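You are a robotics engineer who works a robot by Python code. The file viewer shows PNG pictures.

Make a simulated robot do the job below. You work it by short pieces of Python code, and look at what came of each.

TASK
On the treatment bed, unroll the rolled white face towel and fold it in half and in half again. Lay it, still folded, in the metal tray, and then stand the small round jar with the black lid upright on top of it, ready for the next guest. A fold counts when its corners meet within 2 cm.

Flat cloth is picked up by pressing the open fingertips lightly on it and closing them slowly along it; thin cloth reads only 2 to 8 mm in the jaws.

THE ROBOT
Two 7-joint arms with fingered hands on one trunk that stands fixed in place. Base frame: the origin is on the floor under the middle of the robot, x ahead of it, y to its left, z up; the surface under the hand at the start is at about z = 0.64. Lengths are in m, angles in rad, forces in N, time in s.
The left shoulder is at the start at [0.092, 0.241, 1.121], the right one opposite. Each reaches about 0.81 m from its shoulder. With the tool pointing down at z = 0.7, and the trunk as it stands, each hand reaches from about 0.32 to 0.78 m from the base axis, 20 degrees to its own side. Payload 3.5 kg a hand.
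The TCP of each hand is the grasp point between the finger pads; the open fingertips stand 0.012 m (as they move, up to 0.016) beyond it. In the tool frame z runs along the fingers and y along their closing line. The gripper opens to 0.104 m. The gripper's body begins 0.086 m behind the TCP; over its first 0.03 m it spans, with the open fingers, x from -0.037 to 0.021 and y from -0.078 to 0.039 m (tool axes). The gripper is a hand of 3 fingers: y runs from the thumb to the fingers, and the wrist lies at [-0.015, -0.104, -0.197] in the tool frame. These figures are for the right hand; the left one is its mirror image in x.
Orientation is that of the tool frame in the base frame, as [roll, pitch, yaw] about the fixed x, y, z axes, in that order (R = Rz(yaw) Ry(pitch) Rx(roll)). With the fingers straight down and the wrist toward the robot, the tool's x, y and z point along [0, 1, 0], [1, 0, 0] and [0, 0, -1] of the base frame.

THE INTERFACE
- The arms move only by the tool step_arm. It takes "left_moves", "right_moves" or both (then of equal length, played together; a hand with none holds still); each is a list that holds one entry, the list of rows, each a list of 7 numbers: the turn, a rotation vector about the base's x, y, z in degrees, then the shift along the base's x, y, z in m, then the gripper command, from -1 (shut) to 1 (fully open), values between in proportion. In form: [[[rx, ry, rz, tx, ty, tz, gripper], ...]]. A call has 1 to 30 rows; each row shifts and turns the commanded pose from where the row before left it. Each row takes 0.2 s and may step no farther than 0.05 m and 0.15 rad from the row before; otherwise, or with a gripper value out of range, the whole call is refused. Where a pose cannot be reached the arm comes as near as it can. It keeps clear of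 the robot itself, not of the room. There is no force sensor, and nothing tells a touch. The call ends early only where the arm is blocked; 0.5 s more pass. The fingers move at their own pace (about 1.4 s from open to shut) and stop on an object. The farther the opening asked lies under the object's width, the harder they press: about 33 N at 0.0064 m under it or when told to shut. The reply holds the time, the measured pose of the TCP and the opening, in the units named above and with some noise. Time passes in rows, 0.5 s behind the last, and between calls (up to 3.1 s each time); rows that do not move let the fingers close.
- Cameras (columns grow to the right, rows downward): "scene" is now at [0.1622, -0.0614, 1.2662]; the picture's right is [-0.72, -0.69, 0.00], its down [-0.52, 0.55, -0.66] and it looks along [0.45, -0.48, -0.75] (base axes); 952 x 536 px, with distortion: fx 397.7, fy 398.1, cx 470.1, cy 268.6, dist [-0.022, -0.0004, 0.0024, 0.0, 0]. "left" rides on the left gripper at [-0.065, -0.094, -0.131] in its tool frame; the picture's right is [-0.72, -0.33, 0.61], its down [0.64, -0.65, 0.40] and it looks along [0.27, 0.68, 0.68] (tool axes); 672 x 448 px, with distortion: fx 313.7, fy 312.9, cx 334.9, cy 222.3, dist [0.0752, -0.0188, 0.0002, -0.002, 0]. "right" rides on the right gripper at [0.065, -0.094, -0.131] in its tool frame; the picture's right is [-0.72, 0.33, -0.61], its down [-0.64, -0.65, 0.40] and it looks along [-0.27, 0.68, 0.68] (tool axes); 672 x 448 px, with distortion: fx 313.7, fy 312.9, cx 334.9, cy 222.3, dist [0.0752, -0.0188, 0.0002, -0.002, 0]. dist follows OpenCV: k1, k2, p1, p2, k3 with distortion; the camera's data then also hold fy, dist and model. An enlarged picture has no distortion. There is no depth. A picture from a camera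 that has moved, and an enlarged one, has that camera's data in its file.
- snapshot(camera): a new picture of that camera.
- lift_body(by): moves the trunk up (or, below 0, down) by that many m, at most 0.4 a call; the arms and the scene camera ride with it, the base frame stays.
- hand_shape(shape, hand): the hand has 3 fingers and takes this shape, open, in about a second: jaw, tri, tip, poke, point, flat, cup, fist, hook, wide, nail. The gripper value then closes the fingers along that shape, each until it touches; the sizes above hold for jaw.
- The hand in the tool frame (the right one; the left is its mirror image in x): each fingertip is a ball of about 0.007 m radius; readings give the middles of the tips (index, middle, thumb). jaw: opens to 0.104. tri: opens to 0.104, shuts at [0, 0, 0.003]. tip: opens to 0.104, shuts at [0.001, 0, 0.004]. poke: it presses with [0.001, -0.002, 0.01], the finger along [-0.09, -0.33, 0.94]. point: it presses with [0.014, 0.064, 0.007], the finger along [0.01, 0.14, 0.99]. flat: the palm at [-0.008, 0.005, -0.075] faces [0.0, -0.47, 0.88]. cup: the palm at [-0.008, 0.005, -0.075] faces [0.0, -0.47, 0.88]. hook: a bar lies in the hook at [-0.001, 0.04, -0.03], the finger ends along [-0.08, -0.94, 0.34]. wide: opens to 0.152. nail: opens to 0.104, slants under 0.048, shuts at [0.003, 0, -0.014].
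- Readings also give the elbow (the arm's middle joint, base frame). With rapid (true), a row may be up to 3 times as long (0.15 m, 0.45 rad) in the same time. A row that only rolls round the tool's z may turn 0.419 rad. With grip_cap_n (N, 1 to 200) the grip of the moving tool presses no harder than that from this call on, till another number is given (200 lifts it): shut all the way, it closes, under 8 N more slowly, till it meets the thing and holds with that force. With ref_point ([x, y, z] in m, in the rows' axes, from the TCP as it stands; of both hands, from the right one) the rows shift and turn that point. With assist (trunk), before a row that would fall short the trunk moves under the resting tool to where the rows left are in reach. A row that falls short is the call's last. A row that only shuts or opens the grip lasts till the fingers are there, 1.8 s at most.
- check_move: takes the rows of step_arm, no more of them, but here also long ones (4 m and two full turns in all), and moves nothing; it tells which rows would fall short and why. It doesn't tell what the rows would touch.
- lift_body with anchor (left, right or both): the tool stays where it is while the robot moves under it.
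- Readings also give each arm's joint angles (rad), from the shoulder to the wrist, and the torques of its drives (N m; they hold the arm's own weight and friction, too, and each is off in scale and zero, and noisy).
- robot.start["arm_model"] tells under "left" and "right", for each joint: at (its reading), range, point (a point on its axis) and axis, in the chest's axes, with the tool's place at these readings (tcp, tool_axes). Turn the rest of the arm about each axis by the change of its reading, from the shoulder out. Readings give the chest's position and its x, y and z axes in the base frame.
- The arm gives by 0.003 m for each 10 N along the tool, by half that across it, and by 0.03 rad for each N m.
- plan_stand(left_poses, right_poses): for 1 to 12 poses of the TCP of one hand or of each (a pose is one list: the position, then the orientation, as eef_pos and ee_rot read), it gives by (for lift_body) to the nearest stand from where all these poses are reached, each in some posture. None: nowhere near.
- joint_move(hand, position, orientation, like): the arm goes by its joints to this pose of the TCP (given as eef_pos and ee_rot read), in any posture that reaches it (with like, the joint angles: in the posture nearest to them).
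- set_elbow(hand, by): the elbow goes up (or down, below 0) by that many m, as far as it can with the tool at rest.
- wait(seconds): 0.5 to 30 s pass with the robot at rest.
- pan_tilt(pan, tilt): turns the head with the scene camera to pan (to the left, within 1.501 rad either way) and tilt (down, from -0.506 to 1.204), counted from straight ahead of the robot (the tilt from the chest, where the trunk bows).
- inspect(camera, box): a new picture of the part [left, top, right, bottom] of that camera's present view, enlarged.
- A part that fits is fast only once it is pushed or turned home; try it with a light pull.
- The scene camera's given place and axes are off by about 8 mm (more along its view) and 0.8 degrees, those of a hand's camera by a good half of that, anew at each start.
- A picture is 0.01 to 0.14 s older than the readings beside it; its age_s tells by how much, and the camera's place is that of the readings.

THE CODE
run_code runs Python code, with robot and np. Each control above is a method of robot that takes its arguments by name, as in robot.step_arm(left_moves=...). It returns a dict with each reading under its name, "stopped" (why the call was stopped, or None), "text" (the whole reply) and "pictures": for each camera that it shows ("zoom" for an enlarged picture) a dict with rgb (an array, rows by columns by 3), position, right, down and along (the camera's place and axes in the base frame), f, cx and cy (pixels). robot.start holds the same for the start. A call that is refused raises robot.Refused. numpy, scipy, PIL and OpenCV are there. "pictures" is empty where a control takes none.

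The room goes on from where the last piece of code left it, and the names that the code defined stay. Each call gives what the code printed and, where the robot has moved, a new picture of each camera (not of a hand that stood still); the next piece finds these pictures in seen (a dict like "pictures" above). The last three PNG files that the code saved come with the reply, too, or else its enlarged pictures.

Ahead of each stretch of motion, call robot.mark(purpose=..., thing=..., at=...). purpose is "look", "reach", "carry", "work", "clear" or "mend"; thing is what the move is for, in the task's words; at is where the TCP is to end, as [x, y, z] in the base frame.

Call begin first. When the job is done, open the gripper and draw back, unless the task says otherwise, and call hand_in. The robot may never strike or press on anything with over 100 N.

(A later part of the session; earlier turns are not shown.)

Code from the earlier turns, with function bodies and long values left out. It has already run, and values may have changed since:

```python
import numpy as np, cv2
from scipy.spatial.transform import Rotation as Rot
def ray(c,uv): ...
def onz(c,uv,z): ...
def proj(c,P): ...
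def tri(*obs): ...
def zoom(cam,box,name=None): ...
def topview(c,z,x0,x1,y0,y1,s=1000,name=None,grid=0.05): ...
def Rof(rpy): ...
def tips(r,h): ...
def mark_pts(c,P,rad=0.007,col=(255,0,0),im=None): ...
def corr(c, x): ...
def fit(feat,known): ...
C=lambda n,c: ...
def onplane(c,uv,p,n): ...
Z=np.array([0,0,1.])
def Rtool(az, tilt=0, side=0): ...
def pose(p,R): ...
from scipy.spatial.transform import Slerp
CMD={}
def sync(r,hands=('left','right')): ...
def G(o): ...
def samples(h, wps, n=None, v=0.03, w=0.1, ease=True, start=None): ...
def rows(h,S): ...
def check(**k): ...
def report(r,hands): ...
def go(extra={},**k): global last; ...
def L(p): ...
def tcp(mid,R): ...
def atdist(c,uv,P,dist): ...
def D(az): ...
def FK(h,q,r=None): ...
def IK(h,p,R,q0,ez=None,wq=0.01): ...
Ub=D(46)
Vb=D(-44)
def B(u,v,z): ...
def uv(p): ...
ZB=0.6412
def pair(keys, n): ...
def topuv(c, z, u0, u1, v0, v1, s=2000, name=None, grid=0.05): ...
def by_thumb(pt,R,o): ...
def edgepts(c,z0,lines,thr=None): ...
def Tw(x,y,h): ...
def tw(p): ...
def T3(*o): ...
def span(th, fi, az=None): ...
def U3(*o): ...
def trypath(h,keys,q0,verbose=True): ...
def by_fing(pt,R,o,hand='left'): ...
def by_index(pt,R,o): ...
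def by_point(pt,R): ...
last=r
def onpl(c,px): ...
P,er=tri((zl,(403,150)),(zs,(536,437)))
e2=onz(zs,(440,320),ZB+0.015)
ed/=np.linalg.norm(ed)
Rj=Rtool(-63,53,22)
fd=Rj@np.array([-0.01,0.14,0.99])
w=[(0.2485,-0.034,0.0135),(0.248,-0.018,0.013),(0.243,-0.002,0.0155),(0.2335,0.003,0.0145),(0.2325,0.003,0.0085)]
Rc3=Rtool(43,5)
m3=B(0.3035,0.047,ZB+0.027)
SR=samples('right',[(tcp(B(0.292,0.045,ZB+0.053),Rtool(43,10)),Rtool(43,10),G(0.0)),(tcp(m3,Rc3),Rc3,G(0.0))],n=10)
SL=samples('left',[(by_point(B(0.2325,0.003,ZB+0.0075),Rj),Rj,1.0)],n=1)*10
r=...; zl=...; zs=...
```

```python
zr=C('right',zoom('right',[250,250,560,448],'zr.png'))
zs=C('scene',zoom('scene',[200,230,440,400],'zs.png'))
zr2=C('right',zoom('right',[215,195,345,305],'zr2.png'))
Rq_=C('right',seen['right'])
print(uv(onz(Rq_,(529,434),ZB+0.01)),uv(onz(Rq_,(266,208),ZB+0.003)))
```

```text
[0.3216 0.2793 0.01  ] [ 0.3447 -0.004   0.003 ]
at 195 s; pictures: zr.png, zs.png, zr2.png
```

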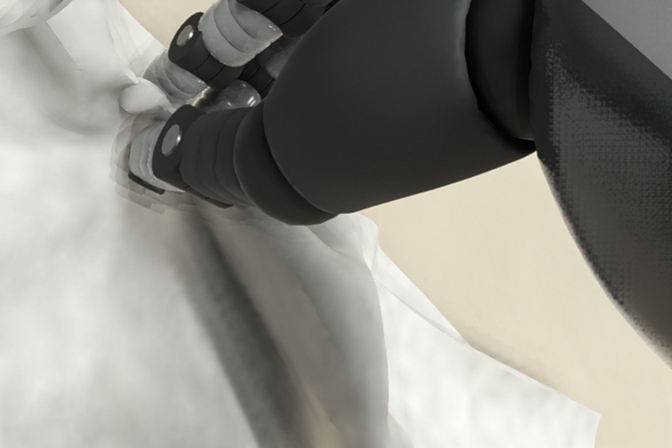

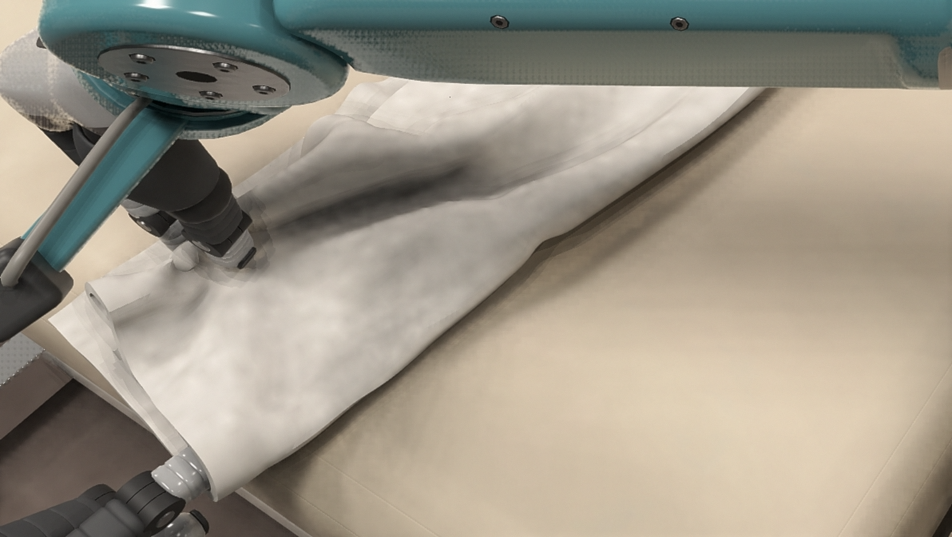

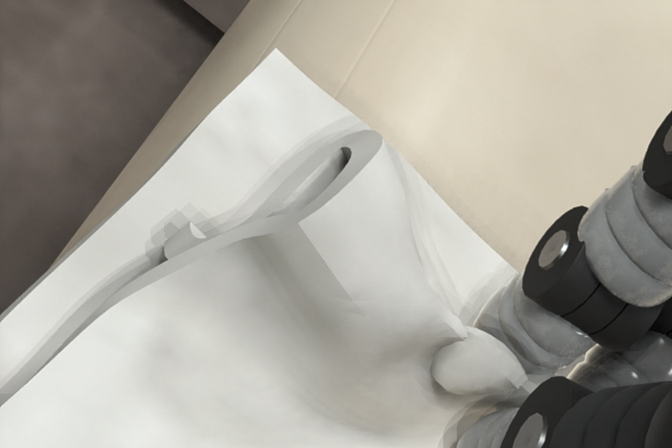

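```python
Rc4=Rtool(43,22)
m4=B(0.290,0.042,ZB+0.066)
SR=samples('right',[(tcp(B(0.299,0.045,ZB+0.047),Rtool(43,12)),Rtool(43,12),G(0.0)),(tcp(m4,Rc4),Rc4,G(0.0))],n=8)
r=check(right=SR)
if 'every row' in r['text']:
    robot.mark(purpose='mend',thing='white face towel: free the tucked corner',at=L(SR[-1][0]))
    r=go(right=SR)
    print([uv(t) for t in tips(r,'left')],[uv(t) for t in tips(r,'right')])
    zl=C('left',zoom('left',[170,110,380,340],'zl.png'))
    zs=C('scene',zoom('scene',[150,280,300,420],'zs.png'))
    zr=C('right',zoom('right',[190,190,380,340],'zr.png'))
```

```text
every row is in reach
right fingertips at the last pose, as now bent (base frame): [[0.637, 0.19, 0.708], [0.647, 0.177, 0.707], [0.629, 0.174, 0.701]]
right pos [0.6342 0.1816 0.7113] err mm [-1.5  0.1  0.9] rot err [ 0.2  0.1 -0.3] open 0.0 
   q [1.805, 0.033, -1.522, 1.543, 0.513, -0.915, 1.04] tau [13.68, -1.48, 6.51, 1.18, -0.44, 0.57, 0.01] elbow [0.4707, -0.2239, 0.8534]
t 197.3 stopped None chest [0.1599, 0.0, 0.9275] []
[array([0.2317, 0.0017, 0.0086]), array([ 0.2614, -0.0861, -0.0109]), array([ 0.2308, -0.0384, -0.0029])] [array([0.2944, 0.0353, 0.0671]), array([0.2943, 0.0515, 0.0677]), array([0.2776, 0.041 , 0.0624])]
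at 197 s; pictures: scene, right, zl.png, zs.png, zr.png
```

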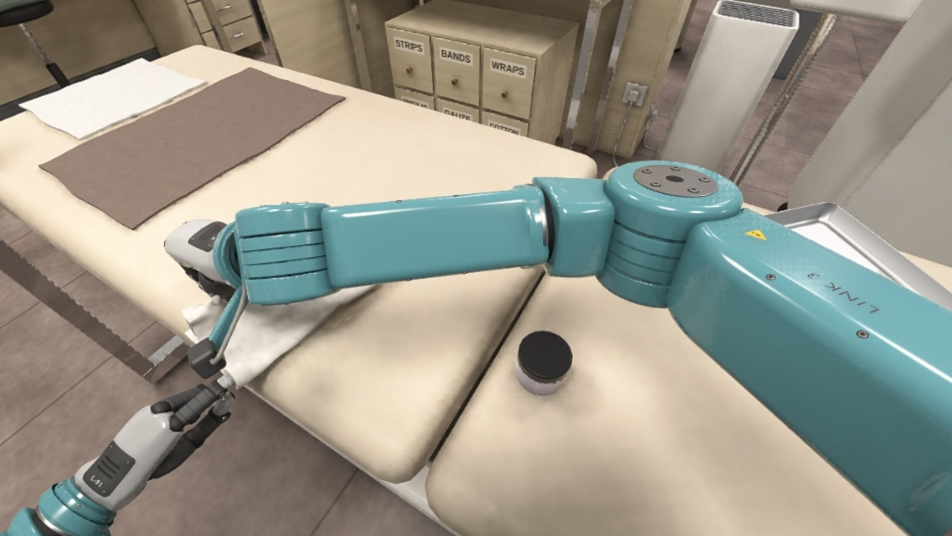

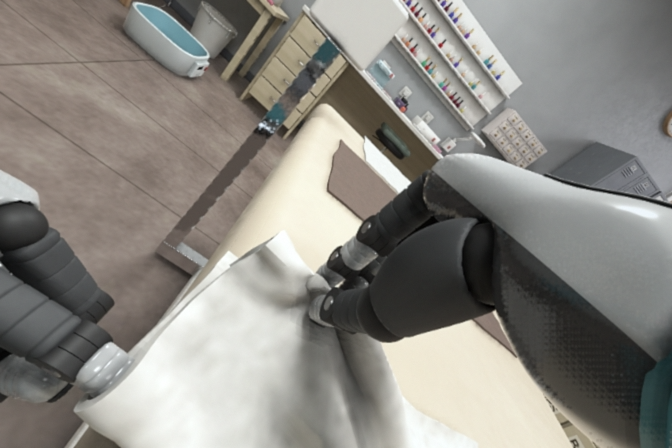

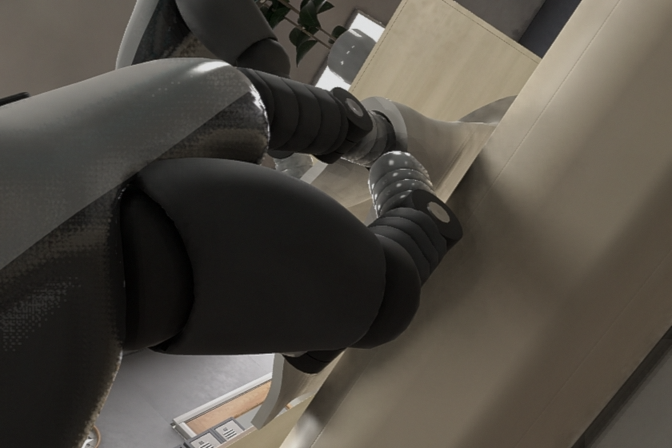

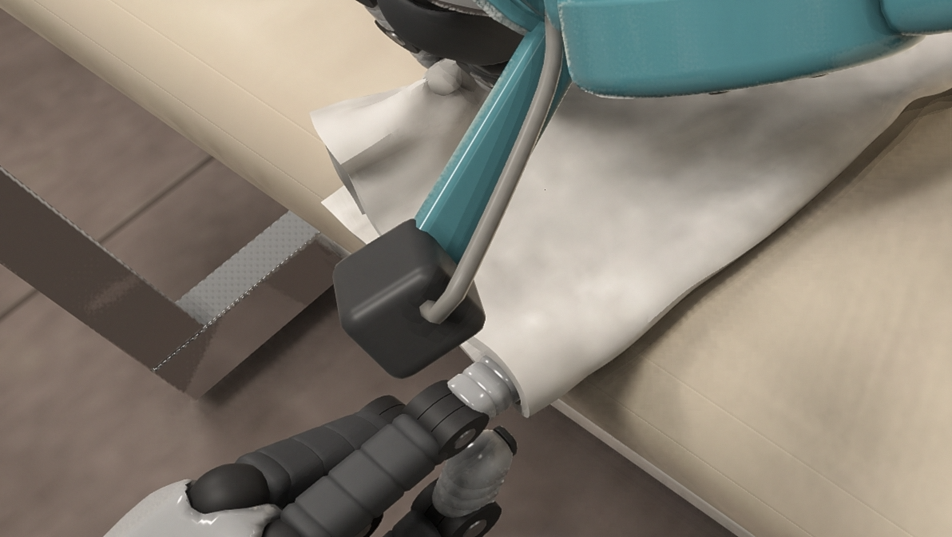

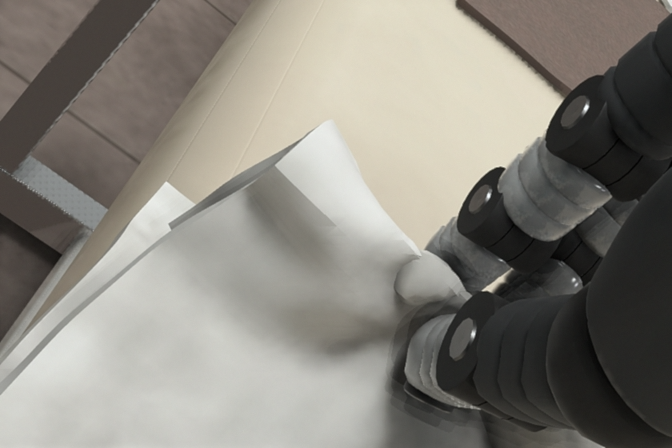

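```python
print('crest',U3((zs,(313,115)),(zr,(329,122))))
print('tip',U3((zs,(364,212)),(zr,(170,225))))
print('shoulder',U3((zs,(343,165)),(zr,(277,165))))
print('knot',U3((zs,(443,77)),(zr,(425,280))))
print('K2',U3((zs,(322,202)),(zr,(167,183))),U3((zs,(322,202)),(zl,(256,425))))
Lp=C('left',robot.snapshot(camera='left')['pictures']['left'])
```

```text
crest (array([0.3009, 0.0012, 0.0722]), [0.0002, 0.0002])
tip (array([ 0.2986, -0.0068,  0.0335]), [0.0001, 0.0001])
shoulder (array([ 0.2734, -0.0063,  0.0767]), [0.0002, 0.0002])
knot (array([0.2822, 0.029 , 0.0701]), [0.0, 0.0])
K2 (array([ 0.3365, -0.0074,  0.0107]), [0.0002, 0.0002]) (array([ 0.3466, -0.0065,  0.0014]), [0.0003, 0.0003])
at 197 s; pictures: none, as the robot has not moved
```

```python
Rk=Rtool(-55,48,24)
w=[((0.238,0.002,0.017),Rj),((0.268,0.005,0.027),Rtool(-60,52,23)),((0.298,0.008,0.031),Rtool(-57,50,24)),((0.324,0.010,0.041),Rk),((0.336,0.010,0.062),Rk),((0.329,0.010,0.084),Rk)]
SL=samples('left',[(by_point(B(a,b,ZB+c),R),R,1.0) for (a,b,c),R in w],n=20)
trypath('left',[(s[0],s[1]) for s in SL[::4]+[SL[-1]]],last['left_joint angles'])
r=check(left=SL)
if 'every row' in r['text']:
    robot.mark(purpose='mend',thing='white face towel: turn the corner flap outward',at=L(SL[-1][0]))
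    r=go(left=SL)
    print([uv(t) for t in tips(r,'left')])
    zl=C('left',zoom('left',[240,90,520,330],'zl.png'))
    zs=C('scene',zoom('scene',[120,240,300,420],'zs.png'))
    zr=C('right',zoom('right',[190,150,380,340],'zr.png'))
```

```text
[ 1.5   1.21 -2.    1.86 -1.96 -0.83  2.76] err 0.0000 0.0 elbow [0.28 0.51 0.84] wrist [0.411 0.375 0.633]
    [ 1.53  1.25 -1.98  1.88 -1.93 -0.79  2.77] err 0.0000 0.0 elbow [0.28 0.52 0.85] wrist [0.418 0.384 0.65 ]
    [ 1.56  1.28 -1.95  1.87 -1.85 -0.73  2.74] err 0.0000 0.0 elbow [0.27 0.52 0.86] wrist [0.432 0.395 0.664]
    [ 1.62  1.31 -1.92  1.86 -1.82 -0.63  2.76] err 0.0000 0.0 elbow [0.27 0.52 0.87] wrist [0.448 0.408 0.687]
    [ 1.69  1.37 -1.89  1.91 -1.85 -0.55  2.83] err 0.0000 0.0 elbow [0.26 0.53 0.88] wrist [0.454 0.415 0.718]
    [ 1.7   1.39 -1.88  1.95 -1.82 -0.52  2.8 ] err 0.0000 0.0 elbow [0.25 0.53 0.88] wrist [0.451 0.411 0.729]
every row is in reach
left fingertips at the last pose, as now bent (base frame): [[0.639, 0.233, 0.724], [0.585, 0.309, 0.715], [0.605, 0.257, 0.716]]
left pos [0.623  0.2803 0.6804] err mm [-1.6  2.3 -1.8] rot err [ 0.1 -0.1 -0.4] open 0.0959 
   q [1.679, 1.396, -1.854, 1.948, -1.864, -0.513, 2.834] tau [7.18, 3.8, 6.74, 1.29, 0.11, -0.83, -0.18] elbow [0.2507, 0.5342, 0.8839]
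t 201.6 stopped None chest [0.1601, 0.0, 0.9274] []
[array([0.3305, 0.0068, 0.0817]), array([ 0.3454, -0.0852,  0.0713]), array([ 0.3226, -0.0328,  0.0741])]
at 202 s; pictures: scene, left, zl.png, zs.png, zr.png
```

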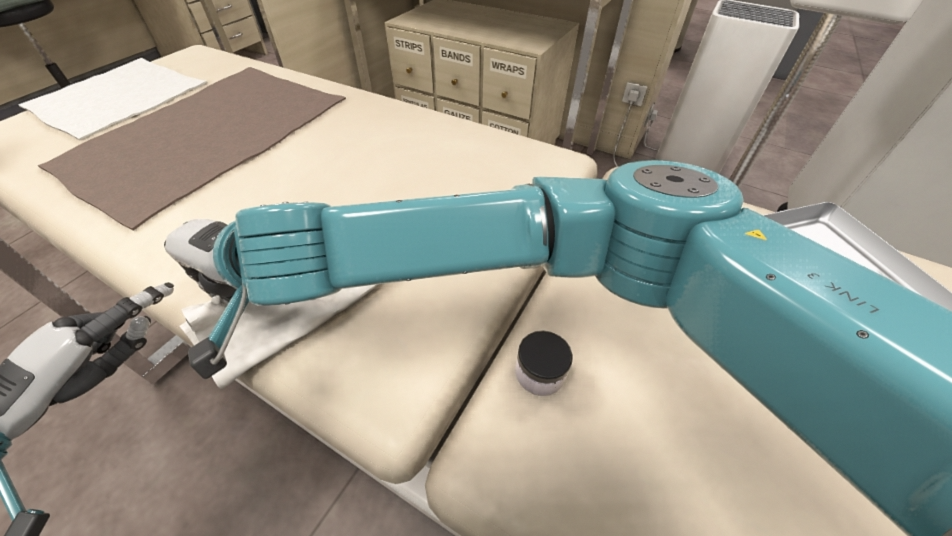

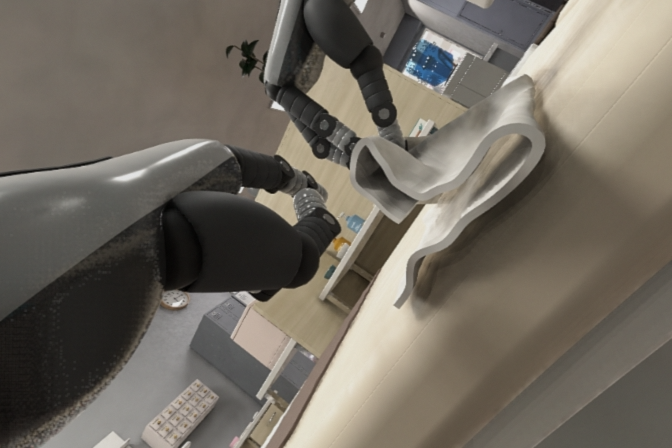

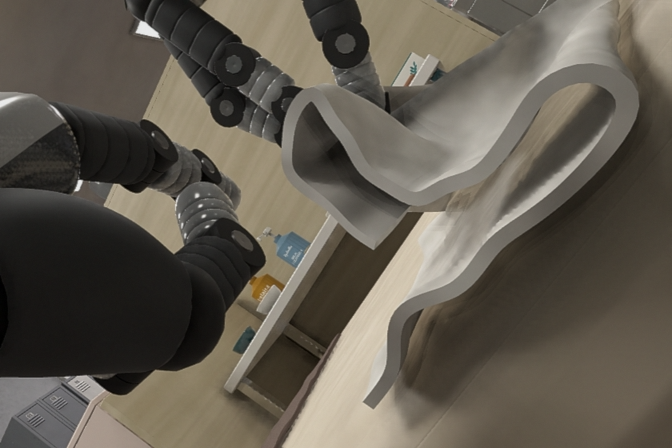

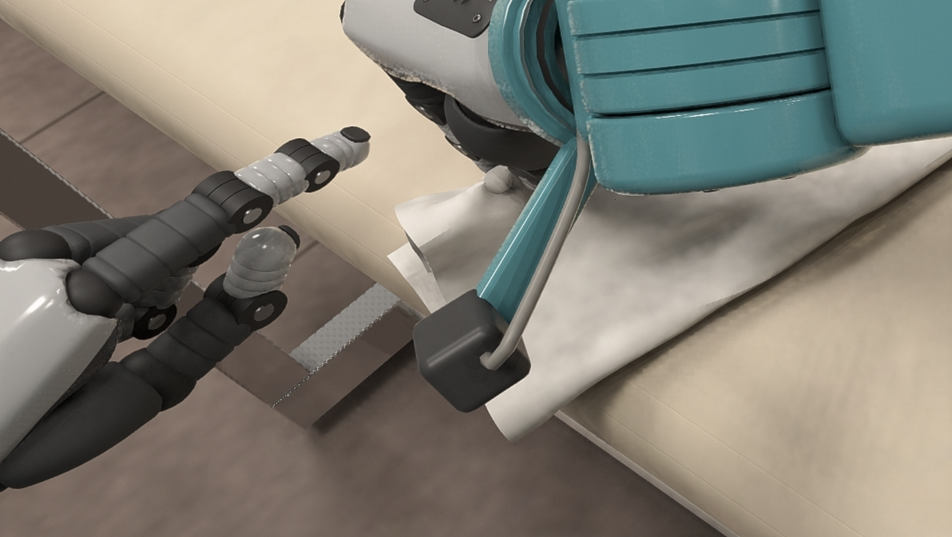

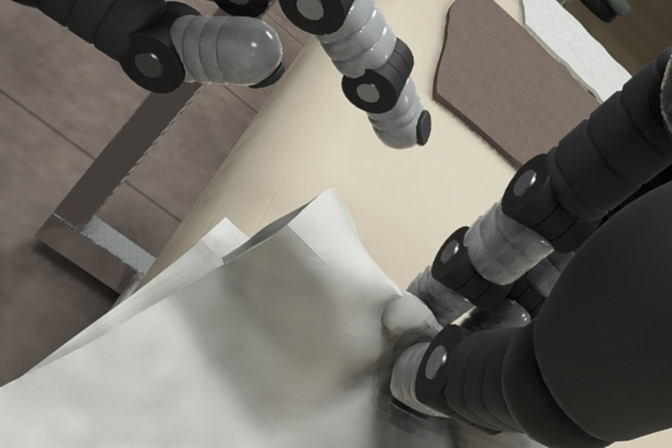

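```python
pts={'crest':((290,172),(395,208)),'shoulder':((313,92),(415,247)),'tip':((376,246),(436,280)),'K2':((369,405),(388,257)),'apex':((630,85),(510,440))}
Pd={}
for k,(a,b) in pts.items():
    P,er=tri((zl,a),(zs,b));Pd[k]=P;print(k,uv(P),er)
print('tip by right',U3((zl,(376,246)),(zr,(223,257))),'crest by right',U3((zl,(290,172)),(zr,(331,190))))
P=Pd['apex'];ed=Pd['K2']-P;ed[2]=0;ed/=np.linalg.norm(ed);nn=np.cross(ed,Z)
bot=[(630,85),(626,125),(580,180),(500,240),(460,285),(410,305),(397,340),(390,380),(369,405)]
Q=np.array([onpl(zl,p) for p in bot]);print(Q,np.linalg.norm(np.diff(Q,axis=0),axis=1).sum())
top=[(630,85),(590,70),(545,85),(515,135),(475,178),(425,196),(385,183),(350,140),(313,92),(290,130),(290,172),(330,210),(376,246)]
Q=np.array([onpl(zl,p) for p in top]);print(Q,np.linalg.norm(np.diff(Q,axis=0),axis=1).sum())
```

```text
crest [0.309  0.0028 0.0648] [0.0004, 0.0004]
shoulder [ 0.2821 -0.0055  0.0694] [0.0002, 0.0002]
tip [ 0.3107 -0.0046  0.0258] [0.0023, 0.0023]
K2 [ 0.3608 -0.0031  0.0003] [0.0005, 0.0005]
apex [ 0.2438 -0.0332  0.0012] [0.0007, 0.0007]
tip by right (array([ 0.313 , -0.0032,  0.0277]), [0.0004, 0.0004]) crest by right (array([0.3096, 0.0037, 0.0657]), [0.0011, 0.0011])
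[[ 0.2433 -0.0333  0.0008]
 [ 0.2505 -0.0315 -0.0042]
 [ 0.2655 -0.0276 -0.0044]
 [ 0.2885 -0.0217  0.0012]
 [ 0.3056 -0.0173  0.0018]
 [ 0.3198 -0.0137  0.0094]
 [ 0.3326 -0.0104  0.006 ]
 [ 0.3468 -0.0067 -0.0001]
 [ 0.3603 -0.0032 -0.    ]] 0.12647450301244004
[[ 0.2433 -0.0333  0.0008]
 [ 0.2444 -0.0331  0.0096]
 [ 0.2514 -0.0313  0.0156]
 [ 0.2641 -0.028   0.0143]
 [ 0.2779 -0.0244  0.016 ]
 [ 0.289  -0.0216  0.0239]
 [ 0.2918 -0.0209  0.035 ]
 [ 0.2865 -0.0222  0.0495]
 [ 0.2804 -0.0238  0.0651]
 [ 0.2932 -0.0205  0.0663]
 [ 0.3042 -0.0177  0.0606]
 [ 0.3077 -0.0168  0.0445]
 [ 0.3095 -0.0163  0.0274]] 0.16315374068772076
at 202 s; pictures: none, as the robot has not moved
```

```python
def Rroll(hz,dip,rho):
    z=np.cos(np.radians(dip))*D(hz)-np.sin(np.radians(dip))*Z;y0=D(hz+90);up=np.cross(z,y0)
    y=np.cos(np.radians(rho))*y0+np.sin(np.radians(rho))*up
    return np.stack([np.cross(y,z),y,z],1)
Rf=Rroll(-60,25,10);print(Rf[:,1],Rf[:,2])
pf0=B(0.335,-0.042,ZB+0.058)
m5=B(0.305,0.044,ZB+0.066)
SL=samples('left',[(B(0.345,-0.05,ZB+0.06),(Slerp([0,1],Rot.from_matrix([CMD['left'][1],Rf]))(0.4)).as_matrix(),G(0.03)),(pf0,Rf,G(0.03))],n=16)
SL=[(p,R,G(0.03)) for p,R,g in SL]
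SR=samples('right',[(tcp(m5,Rc4),Rc4,G(0.0))],n=8);SR+=[SR[-1]]*8
trypath('left',[(s[0],s[1]) for s in SL[::3]],last['left_joint angles'])
for rho,hz in[(10,-60),(35,-58),(60,-56),(75,-56)]:
    print(rho);trypath('left',[(B(0.35,0.0,ZB+0.03),Rroll(hz,32,rho))],[1.7,1.3,-1.9,2.0,-1.2,-0.6,1.8])
r=check(left=SL,right=SR)
```

```text
[0.8896 0.4288 0.1574] [ 0.4532 -0.7849 -0.4226]
    [ 1.68  1.4  -1.85  1.96 -1.82 -0.51  2.82] err 0.0000 0.0 elbow [0.25 0.53 0.88] wrist [0.45  0.411 0.73 ]
    [ 1.68  1.45 -1.84  2.01 -1.69 -0.49  2.97] err 0.0000 0.0 elbow [0.24 0.54 0.89] wrist [0.438 0.413 0.741]
    [ 0.23  1.25 -0.17  2.07 -1.56 -0.12  2.99] err 0.0010 0.7 elbow [0.18 0.53 0.81] wrist [0.428 0.409 0.749]
    [ 0.3   1.34 -0.31  2.08 -1.17 -0.21  2.99] err 0.0000 0.0 elbow [0.19 0.53 0.84] wrist [0.426 0.405 0.749]
    [ 0.42  1.38 -0.45  2.11 -0.8  -0.26  2.99] err 0.0000 0.0 elbow [0.2  0.53 0.85] wrist [0.425 0.396 0.751]
    [ 0.48  1.38 -0.52  2.13 -0.62 -0.28  2.99] err 0.0000 0.0 elbow [0.2  0.53 0.85] wrist [0.424 0.39  0.753]
10
    [ 1.58  1.3  -1.67  2.01 -0.46 -0.4   2.93] err 0.0000 0.0 elbow [0.27 0.52 0.87] wrist [0.469 0.365 0.748]
35
    [ 0.58  1.07 -0.47  1.88 -0.63 -0.01  2.4 ] err 0.0000 0.0 elbow [0.22 0.5  0.77] wrist [0.474 0.388 0.714]
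60
    [ 0.57  0.95 -0.37  1.71 -0.3   0.37  1.65] err 0.0000 0.0 elbow [0.23 0.48 0.74] wrist [0.493 0.415 0.693]
75
    [ 0.74  1.02 -0.58  1.57 -0.08  0.59  1.29] err 0.0000 0.0 elbow [0.25 0.49 0.76] wrist [0.513 0.433 0.687]
left hand would fall short: row 6 (row 6: joint 3, 7 at its end (1 is at the shoulder); short by 0.003 m and 0.052 rad; another posture of the arm reaches the last pose; with assist the robot looks for a place from which the rows are in reach)
left fingertips at the last pose, as now bent (base frame): [[0.662, 0.294, 0.72], [0.573, 0.321, 0.713], [0.622, 0.3, 0.731]]
right fingertips at the last pose, as now bent (base frame): [[0.649, 0.199, 0.708], [0.66, 0.187, 0.708], [0.642, 0.183, 0.702]]
at 202 s; pictures: scene
```

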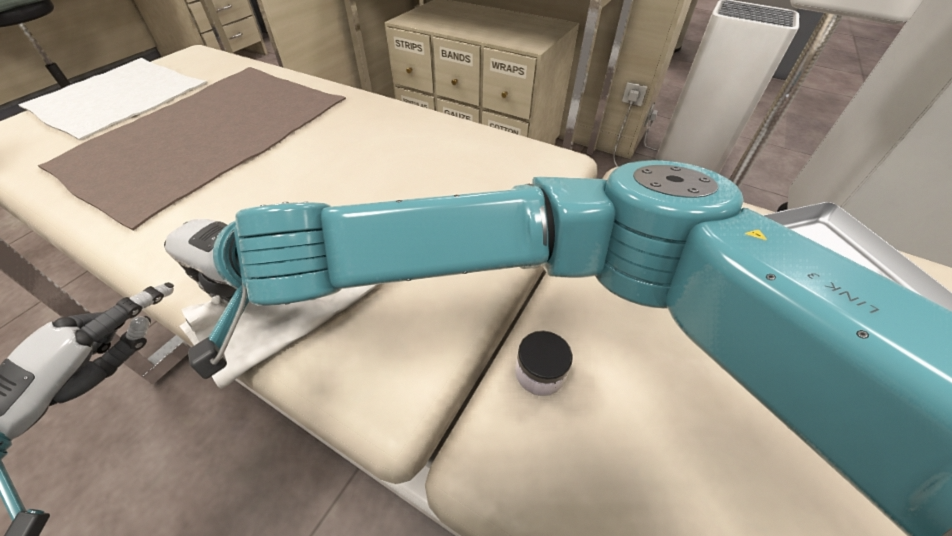

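```python
q0=np.array(last['left_joint angles']);p0,R0_,_=CMD['left']
for hz in(-60,-45,-30):
  for dip in(35,50,60):
    for rho in(20,45,70):
        Rf=Rroll(hz,dip,rho);pf=B(0.338,0.005,ZB+0.045)
        q,e,el=IK('left',pf,Rf,np.array([1.8,1.35,-1.85,2.0,0.0,-0.5,1.6]),ez=0.88)
        y=Rf[:,1]
        print(hz,dip,rho,'y(u,v,h)',np.round([y@Ub,y@Vb,y[2]],2),np.round(q,2),'%.4f'%e,'cam',np.round(uv(pf+Rf@np.array([-0.065,-0.094,-0.131])),2))
```

```text
-60 35 20 y(u,v,h) [0.85 0.45 0.28] [ 1.7   1.31 -1.76  2.04 -0.57 -0.39  2.88] 0.0000 cam [ 0.26 -0.11  0.14]
-60 35 45 y(u,v,h) [0.57 0.58 0.58] [ 1.76  1.28 -1.9   1.87  1.48  0.43  0.45] 0.0000 cam [ 0.26 -0.14  0.1 ]
-60 35 70 y(u,v,h) [0.18 0.61 0.77] [ 1.81  1.2  -1.99  1.66  0.9   0.68  0.69] 0.0000 cam [ 0.29 -0.16  0.07]
-60 50 20 y(u,v,h) [0.83 0.51 0.22] [ 1.69  1.29 -1.59  2.11  0.32 -0.53  1.94] 0.0000 cam [ 0.25 -0.09  0.16]
-60 50 45 y(u,v,h) [0.53 0.72 0.45] [ 1.66  1.31 -1.61  1.97 -0.08 -0.12  1.94] 0.0000 cam [ 0.26 -0.12  0.13]
-60 50 70 y(u,v,h) [0.13 0.79 0.6 ] [ 1.72  1.27 -1.68  1.78  0.22  0.3   1.31] 0.0000 cam [ 0.29 -0.15  0.1 ]
-60 60 20 y(u,v,h) [0.82 0.54 0.17] [ 1.72  1.23 -1.52  2.12  0.58 -0.74  1.65] 0.0000 cam [ 0.24 -0.06  0.17]
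-60 60 45 y(u,v,h) [0.51 0.78 0.35] [ 1.69  1.28 -1.53  2.    0.8  -0.34  1.05] 0.0000 cam [ 0.25 -0.11  0.15]
-60 60 70 y(u,v,h) [0.1  0.88 0.47] [ 1.73  1.26 -1.58  1.82 -0.82  0.27  2.34] 0.0000 cam [ 0.28 -0.14  0.13]
-45 35 20 y(u,v,h) [0.94 0.21 0.28] [ 1.79  1.24 -1.91  2.19 -0.38 -0.85  2.79] 0.0000 cam [ 0.23 -0.09  0.14]
-45 35 45 y(u,v,h) [0.7  0.42 0.58] [ 1.79  1.26 -1.99  2.06 -0.94 -0.69  2.91] 0.0000 cam [ 0.23 -0.12  0.1 ]
-45 35 70 y(u,v,h) [0.33 0.54 0.77] [ 1.39  1.28 -1.53  1.95 -1.51 -0.49  2.99] 0.0036 cam [ 0.25 -0.14  0.07]
-45 50 20 y(u,v,h) [0.93 0.28 0.22] [ 1.76  1.21 -1.7   2.22  0.14 -0.93  2.26] 0.0000 cam [ 0.23 -0.06  0.16]
-45 50 45 y(u,v,h) [0.7  0.55 0.45] [ 1.71  1.29 -1.71  2.14 -0.19 -0.56  2.13] 0.0000 cam [ 0.23 -0.1   0.13]
-45 50 70 y(u,v,h) [0.33 0.73 0.6 ] [ 1.66  1.32 -1.66  2.   -0.89 -0.2   2.46] 0.0000 cam [ 0.25 -0.13  0.1 ]
-45 60 20 y(u,v,h) [0.93 0.31 0.17] [ 1.78  1.15 -1.6   2.21  0.4  -1.07  2.  ] 0.0000 cam [ 0.23 -0.04  0.17]
-45 60 45 y(u,v,h) [0.7  0.62 0.35] [ 1.71  1.26 -1.59  2.15  0.28 -0.67  1.67] 0.0000 cam [ 0.23 -0.08  0.15]
-45 60 70 y(u,v,h) [0.33 0.82 0.47] [ 1.69  1.3  -1.57  2.02  0.53 -0.25  1.06] 0.0000 cam [ 0.25 -0.12  0.13]
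-30 35 20 y(u,v,h) [ 0.96 -0.04  0.28] [ 1.87  1.07 -2.03  2.26 -0.26 -1.32  2.85] 0.0000 cam [ 0.21 -0.06  0.14]
-30 35 45 y(u,v,h) [0.78 0.22 0.58] [ 1.87  1.14 -2.13  2.18 -0.64 -1.13  2.71] 0.0000 cam [ 0.2  -0.08  0.1 ]
-30 35 70 y(u,v,h) [0.46 0.44 0.77] [ 1.84  1.21 -2.12  2.07 -1.04 -0.89  2.65] 0.0000 cam [ 0.21 -0.11  0.07]
-30 50 20 y(u,v,h) [0.98 0.03 0.22] [ 1.84  1.07 -1.8   2.27  0.13 -1.34  2.47] 0.0000 cam [ 0.22 -0.03  0.16]
-30 50 45 y(u,v,h) [0.82 0.35 0.45] [ 1.8   1.19 -1.85  2.25 -0.17 -1.02  2.24] 0.0000 cam [ 0.2  -0.06  0.13]
-30 50 70 y(u,v,h) [0.51 0.62 0.6 ] [ 1.74  1.28 -1.8   2.16 -0.44 -0.63  2.08] 0.0000 cam [ 0.21 -0.1   0.1 ]
-30 60 20 y(u,v,h) [0.98 0.06 0.17] [ 1.83  1.02 -1.67  2.23  0.37 -1.41  2.26] 0.0000 cam [ 0.22 -0.01  0.17]
-30 60 45 y(u,v,h) [0.83 0.42 0.35] [ 1.79  1.16 -1.7   2.24  0.17 -1.06  1.95] 0.0000 cam [ 0.21 -0.05  0.15]
-30 60 70 y(u,v,h) [0.53 0.71 0.47] [ 1.72  1.26 -1.64  2.17  0.09 -0.64  1.6 ] 0.0000 cam [ 0.22 -0.09  0.13]
at 202 s; pictures: none, as the robot has not moved
```

```python
Rf=Rroll(-45,48,40)
pf0=B(0.336,-0.032,ZB+0.062)
m5=B(0.305,0.044,ZB+0.066)
Rmid=Rroll(-36,42,62)
SL=samples('left',[(B(0.338,-0.04,ZB+0.056),Rmid,G(0.028)),(pf0,Rf,G(0.028))],n=14)
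SL=[(p,R,G(0.028)) for p,R,g in SL]
SR=samples('right',[(tcp(m5,Rc4),Rc4,G(0.0))],n=8);SR+=[SR[-1]]*6
trypath('left',[(s[0],s[1]) for s in SL[::2]+[SL[-1]]],last['left_joint angles'])
r=check(left=SL,right=SR)
if 'every row' in r['text']:
    robot.mark(purpose='mend',thing='white face towel: hanging corner',at=L(pf0))
    r=robot.hand_shape(shape='jaw',hand='left');last=r
    r=go(left=SL,right=SR)
    print([uv(t) for t in tips(r,'left')],[uv(t) for t in tips(r,'right')])
    zl=C('left',zoom('left',[260,130,520,360],'zl.png'))
    zs=C('scene',zoom('scene',[120,240,300,420],'zs.png'))
    zr=C('right',zoom('right',[170,150,360,340],'zr.png'))
```

```text
[ 1.67  1.4  -1.85  1.96 -1.8  -0.51  2.8 ] err 0.0000 0.0 elbow [0.25 0.53 0.88] wrist [0.449 0.41  0.73 ]
    [ 1.66  1.41 -1.84  2.01 -1.63 -0.51  2.75] err 0.0000 0.0 elbow [0.24 0.53 0.88] wrist [0.439 0.403 0.733]
    [ 1.66  1.43 -1.84  2.08 -1.4  -0.52  2.68] err 0.0000 0.0 elbow [0.24 0.54 0.89] wrist [0.429 0.393 0.738]
    [ 1.67  1.44 -1.84  2.13 -1.17 -0.54  2.63] err 0.0000 0.0 elbow [0.24 0.54 0.89] wrist [0.422 0.382 0.745]
    [ 1.68  1.45 -1.84  2.18 -0.94 -0.57  2.58] err 0.0000 0.0 elbow [0.24 0.54 0.89] wrist [0.418 0.372 0.754]
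    [ 1.76  1.45 -1.85  2.23 -0.57 -0.56  2.41] err 0.0000 0.0 elbow [0.24 0.54 0.89] wrist [0.422 0.361 0.776]
    [ 1.84  1.43 -1.86  2.25 -0.26 -0.57  2.26] err 0.0000 0.0 elbow [0.24 0.54 0.9 ] wrist [0.43  0.353 0.794]
    [ 1.85  1.43 -1.86  2.25 -0.22 -0.57  2.24] err 0.0000 0.0 elbow [0.25 0.54 0.9 ] wrist [0.431 0.352 0.797]
every row is in reach
left fingertips at the last pose, as now bent (base frame): [[0.668, 0.269, 0.736], [0.581, 0.302, 0.737], [0.628, 0.271, 0.745]]
right fingertips at the last pose, as now bent (base frame): [[0.649, 0.199, 0.708], [0.66, 0.187, 0.708], [0.642, 0.183, 0.702]]
left pos [0.6154 0.267  0.7032] err mm [0.  0.1 0. ] rot err [-0.3  0.2 -0.1] open 0.0284 
   q [1.766, 1.436, -1.766, 2.255, -0.204, -0.565, 2.225] tau [6.67, 2.35, 6.61, 1.43, -0.28, -0.09, -0.31] elbow [0.2427, 0.5347, 0.8965]
right pos [0.6485 0.1905 0.7104] err mm [ 0.9 -0.4 -0. ] rot err [ 0.2  0.1 -0.2] open 0.0 
   q [1.81, -0.005, -1.517, 1.456, 0.539, -0.878, 1.004] tau [14.18, -2.02, 6.58, 1.07, -0.47, 0.48, 0.03] elbow [0.4748, -0.2093, 0.8523]
t 205.8 stopped None chest [0.1601, 0.0, 0.9274] []
[array([ 0.348 , -0.0155,  0.071 ]), array([ 0.359 , -0.0251,  0.0626]), array([ 0.3188, -0.0409,  0.05  ])] [array([0.3108, 0.0394, 0.0662]), array([0.3106, 0.0556, 0.0668]), array([0.294 , 0.0451, 0.0615])]
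at 206 s; pictures: scene, right, left, zl.png, zs.png, zr.png
```

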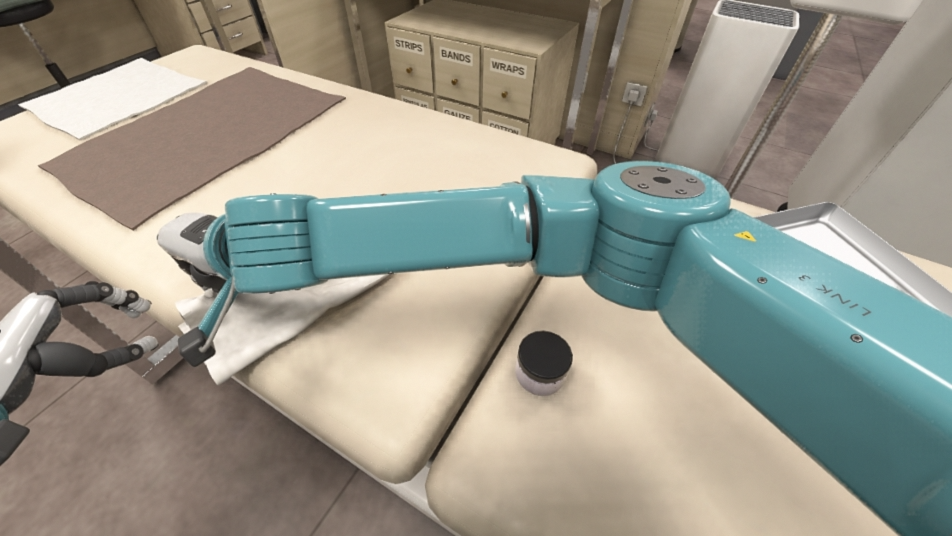

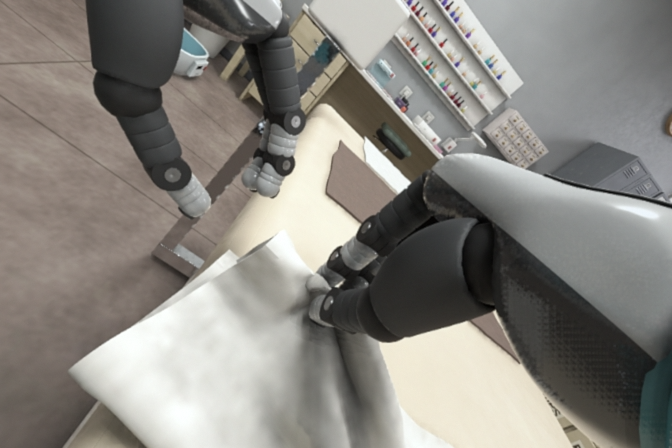

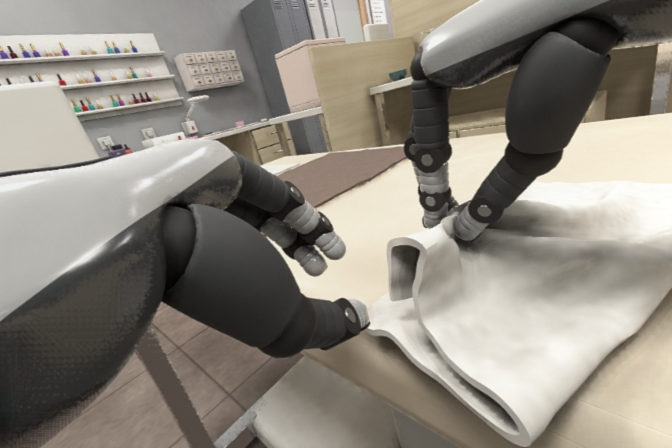

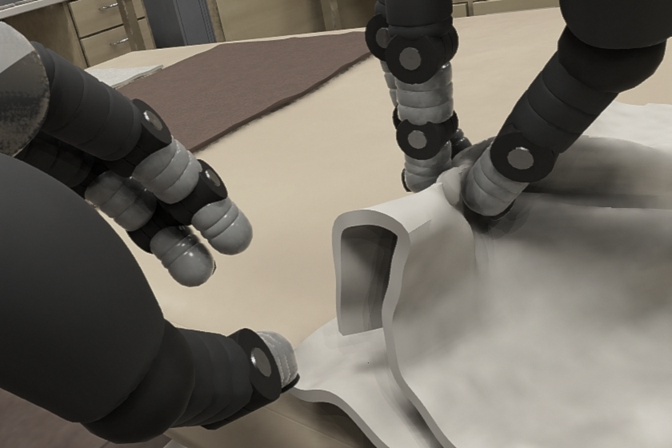

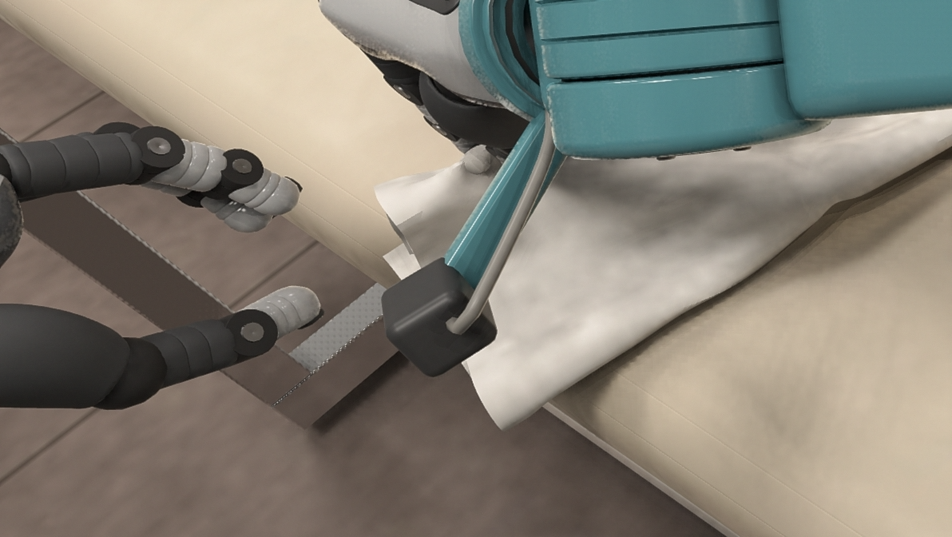

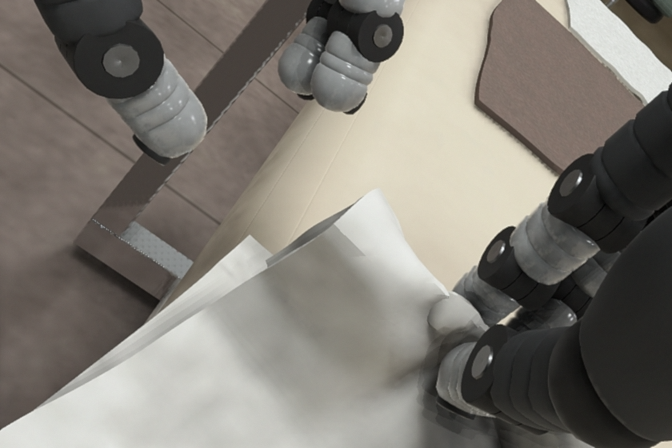

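```python
print('crest',U3((zl,(337,220)),(zs,(377,188))),U3((zl,(337,220)),(zr,(374,190))))
print('tip',U3((zl,(341,333)),(zs,(412,254))),U3((zl,(341,333)),(zr,(267,262))))
print('shoulder',U3((zl,(404,232)),(zs,(396,226))),U3((zl,(404,232)),(zr,(336,226))))
# inner leg: match along the right camera's edge line
for px in[(394,280),(388,310),(390,350),(405,395),(440,435)]:
    best=min(((tri((zl,px),(zr,np.array([336,228])*(1-t)+np.array([40,408])*t))) for t in np.linspace(0,1,200)),key=lambda a:a[1][0])
    print(px,uv(best[0]),best[1])
for h in(0.026,0.029,0.032): print(uv(onz(zl,(382,327),ZB+h)))
print('K2',uv(onz(zs,(384,257),ZB+0.001)))
```

```text
crest (array([0.3263, 0.0058, 0.0633]), [0.0004, 0.0004]) (array([0.3273, 0.0065, 0.0634]), [0.0003, 0.0003])
tip (array([ 0.3287, -0.0008,  0.0246]), [0.0004, 0.0004]) (array([0.3302, 0.0009, 0.0233]), [0.0001, 0.0001])
shoulder (array([ 0.2989, -0.0026,  0.0678]), [0.0003, 0.0003]) (array([ 0.3007, -0.    ,  0.0665]), [0.0001, 0.0001])
(394, 280) [ 0.3058 -0.0009  0.0506] [0.0001, 0.0001]
(388, 310) [ 0.3089 -0.0019  0.0401] [0.0001, 0.0001]
(390, 350) [ 0.3089 -0.0045  0.0274] [0.0001, 0.0001]
(405, 395) [ 0.3033 -0.009   0.016 ] [0.0, 0.0]
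(440, 435) [ 0.2905 -0.0148  0.0118] [0.0, 0.0]
[0.3174 0.0059 0.026 ]
[0.3151 0.0026 0.029 ]
[ 0.3127 -0.0008  0.032 ]
K2 [ 0.3622 -0.004   0.001 ]
at 206 s; pictures: none, as the robot has not moved
```

```python
o=0.028
w=[(0.3205,-0.018,0.0405),(0.3198,-0.004,0.037),(0.3172,0.0045,0.0345)]
SL=samples('left',[(by_thumb(B(a,b,ZB+c),Rf,o),Rf,G(o)) for a,b,c in w],n=10,v=0.008)
r=check(left=SL)
if 'every row' in r['text']:
    robot.mark(purpose='mend',thing='white face towel: hanging corner',at=L(SL[-1][0]))
    r=go(left=SL)
    print([uv(t) for t in tips(r,'left')])
    zl=C('left',zoom('left',[280,200,450,380],'zl.png'))
    zs=C('scene',zoom('scene',[130,270,240,370],'zs.png'))
    zr=C('right',zoom('right',[190,170,350,320],'zr.png'))
```

```text
every row is in reach
left fingertips at the last pose, as now bent (base frame): [[0.664, 0.231, 0.695], [0.665, 0.246, 0.687], [0.626, 0.228, 0.675]]
left pos [0.6449 0.2332 0.6861] err mm [-0.7 -0.5 -0.9] rot err [-0.2  0.1 -0.1] open 0.0284 
   q [1.785, 1.253, -1.817, 2.157, -0.23, -0.653, 2.279] tau [7.63, 1.84, 7.16, 0.97, -0.51, -0.13, -0.24] elbow [0.2934, 0.5175, 0.881]
t 208.1 stopped None chest [0.1602, -0.0004, 0.9275] []
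[array([0.3441, 0.0292, 0.0539]), array([0.3552, 0.0196, 0.0456]), array([0.315 , 0.0038, 0.0328])]
at 208 s; pictures: scene, left, zl.png, zs.png, zr.png
```

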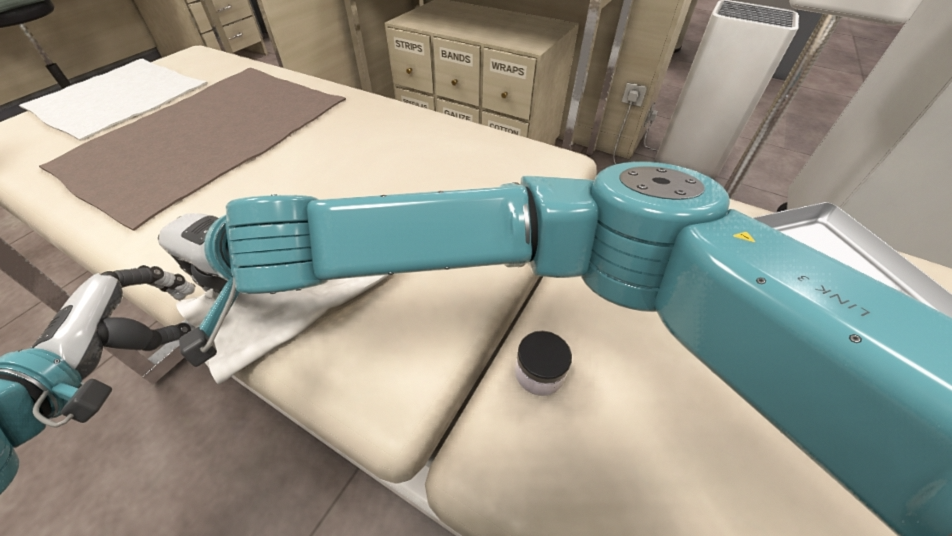

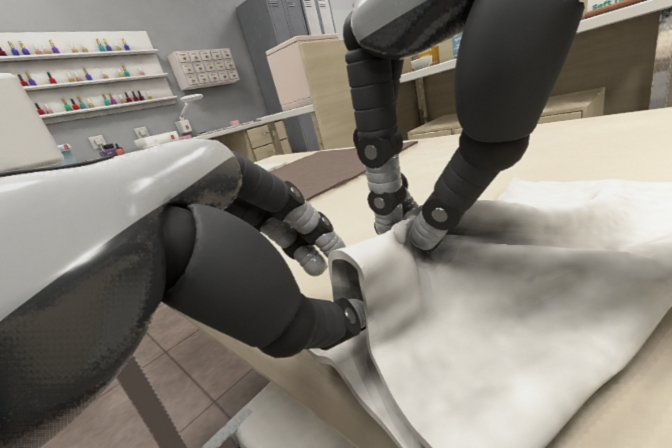

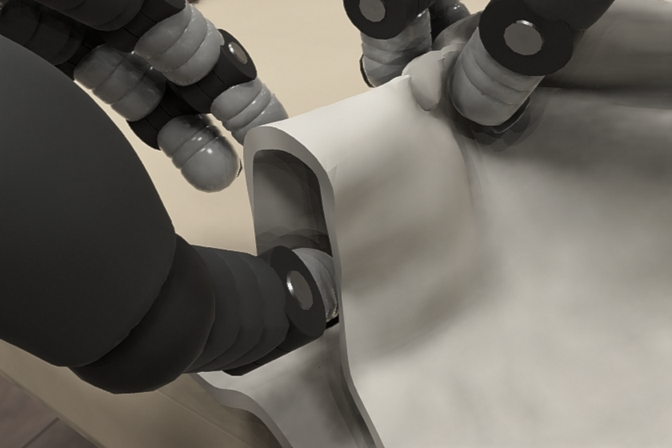

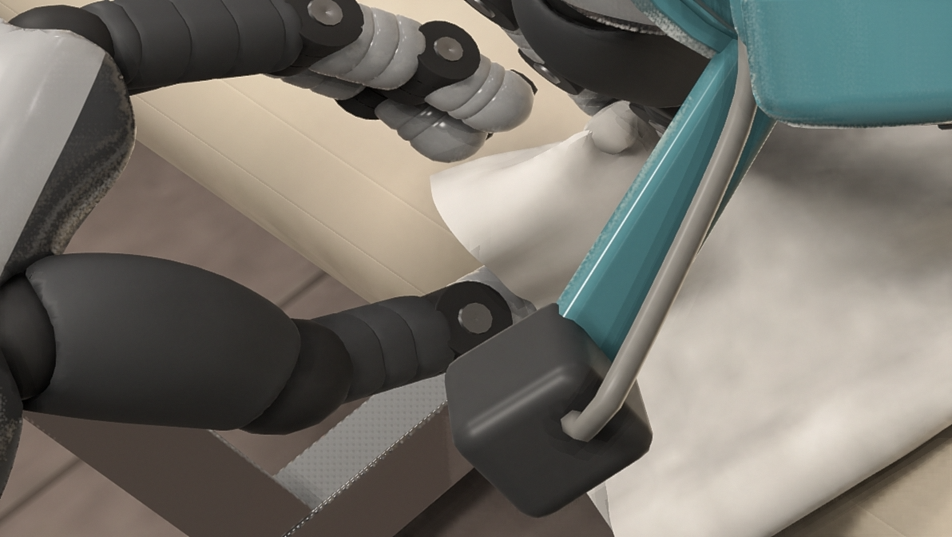

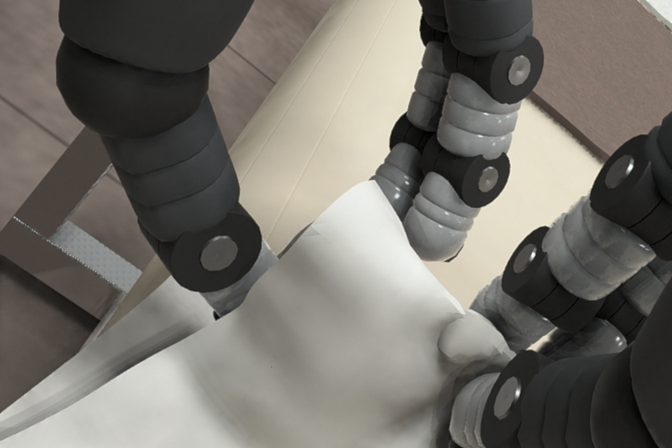

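```python
p,R,g=CMD['left']
pe=p-0.007*R[:,1]+np.array(0.002*Vb)+0.001*Z
SL=samples('left',[(pe,Rf,-1.0)],n=7,ease=False);SL+=[SL[-1]]*2
robot.mark(purpose='mend',thing='white face towel: pinch the hanging corner',at=L(pe))
r=go(left=SL,extra=dict(grip_cap_n=10))
print([uv(t) for t in tips(r,'left')],r['left_fingertips'],r['right_fingertips'])
zl=C('left',zoom('left',[280,200,450,380],'zl.png'))
zs=C('scene',zoom('scene',[130,270,240,370],'zs.png'))
zr=C('right',zoom('right',[190,170,350,320],'zr.png'))
```

```text
left pos [0.6404 0.2309 0.6843] err mm [-0.5 -0.  -0.7] rot err [-0.2  0.1 -0.1] open 0.0038 
   q [1.775, 1.257, -1.815, 2.175, -0.241, -0.67, 2.283] tau [8.03, 2.08, 6.93, 1.34, -0.43, -0.03, -0.28] elbow [0.2929, 0.5186, 0.8842]
t 211.7 stopped None chest [0.1601, -0.0004, 0.9275] []
[array([0.3287, 0.0205, 0.0462]), array([0.3395, 0.0097, 0.0391]), array([0.3222, 0.0083, 0.039 ])] [[-0.0061, 0.0069, 0.004], [0.0106, 0.0068, 0.0019], [0.0002, -0.0071, 0.0013]] [[0.0059, 0.0048, 0.0052], [-0.0103, 0.0058, 0.0049], [-0.0008, -0.0122, 0.0034]]
at 212 s; pictures: scene, left, zl.png, zs.png, zr.png
```

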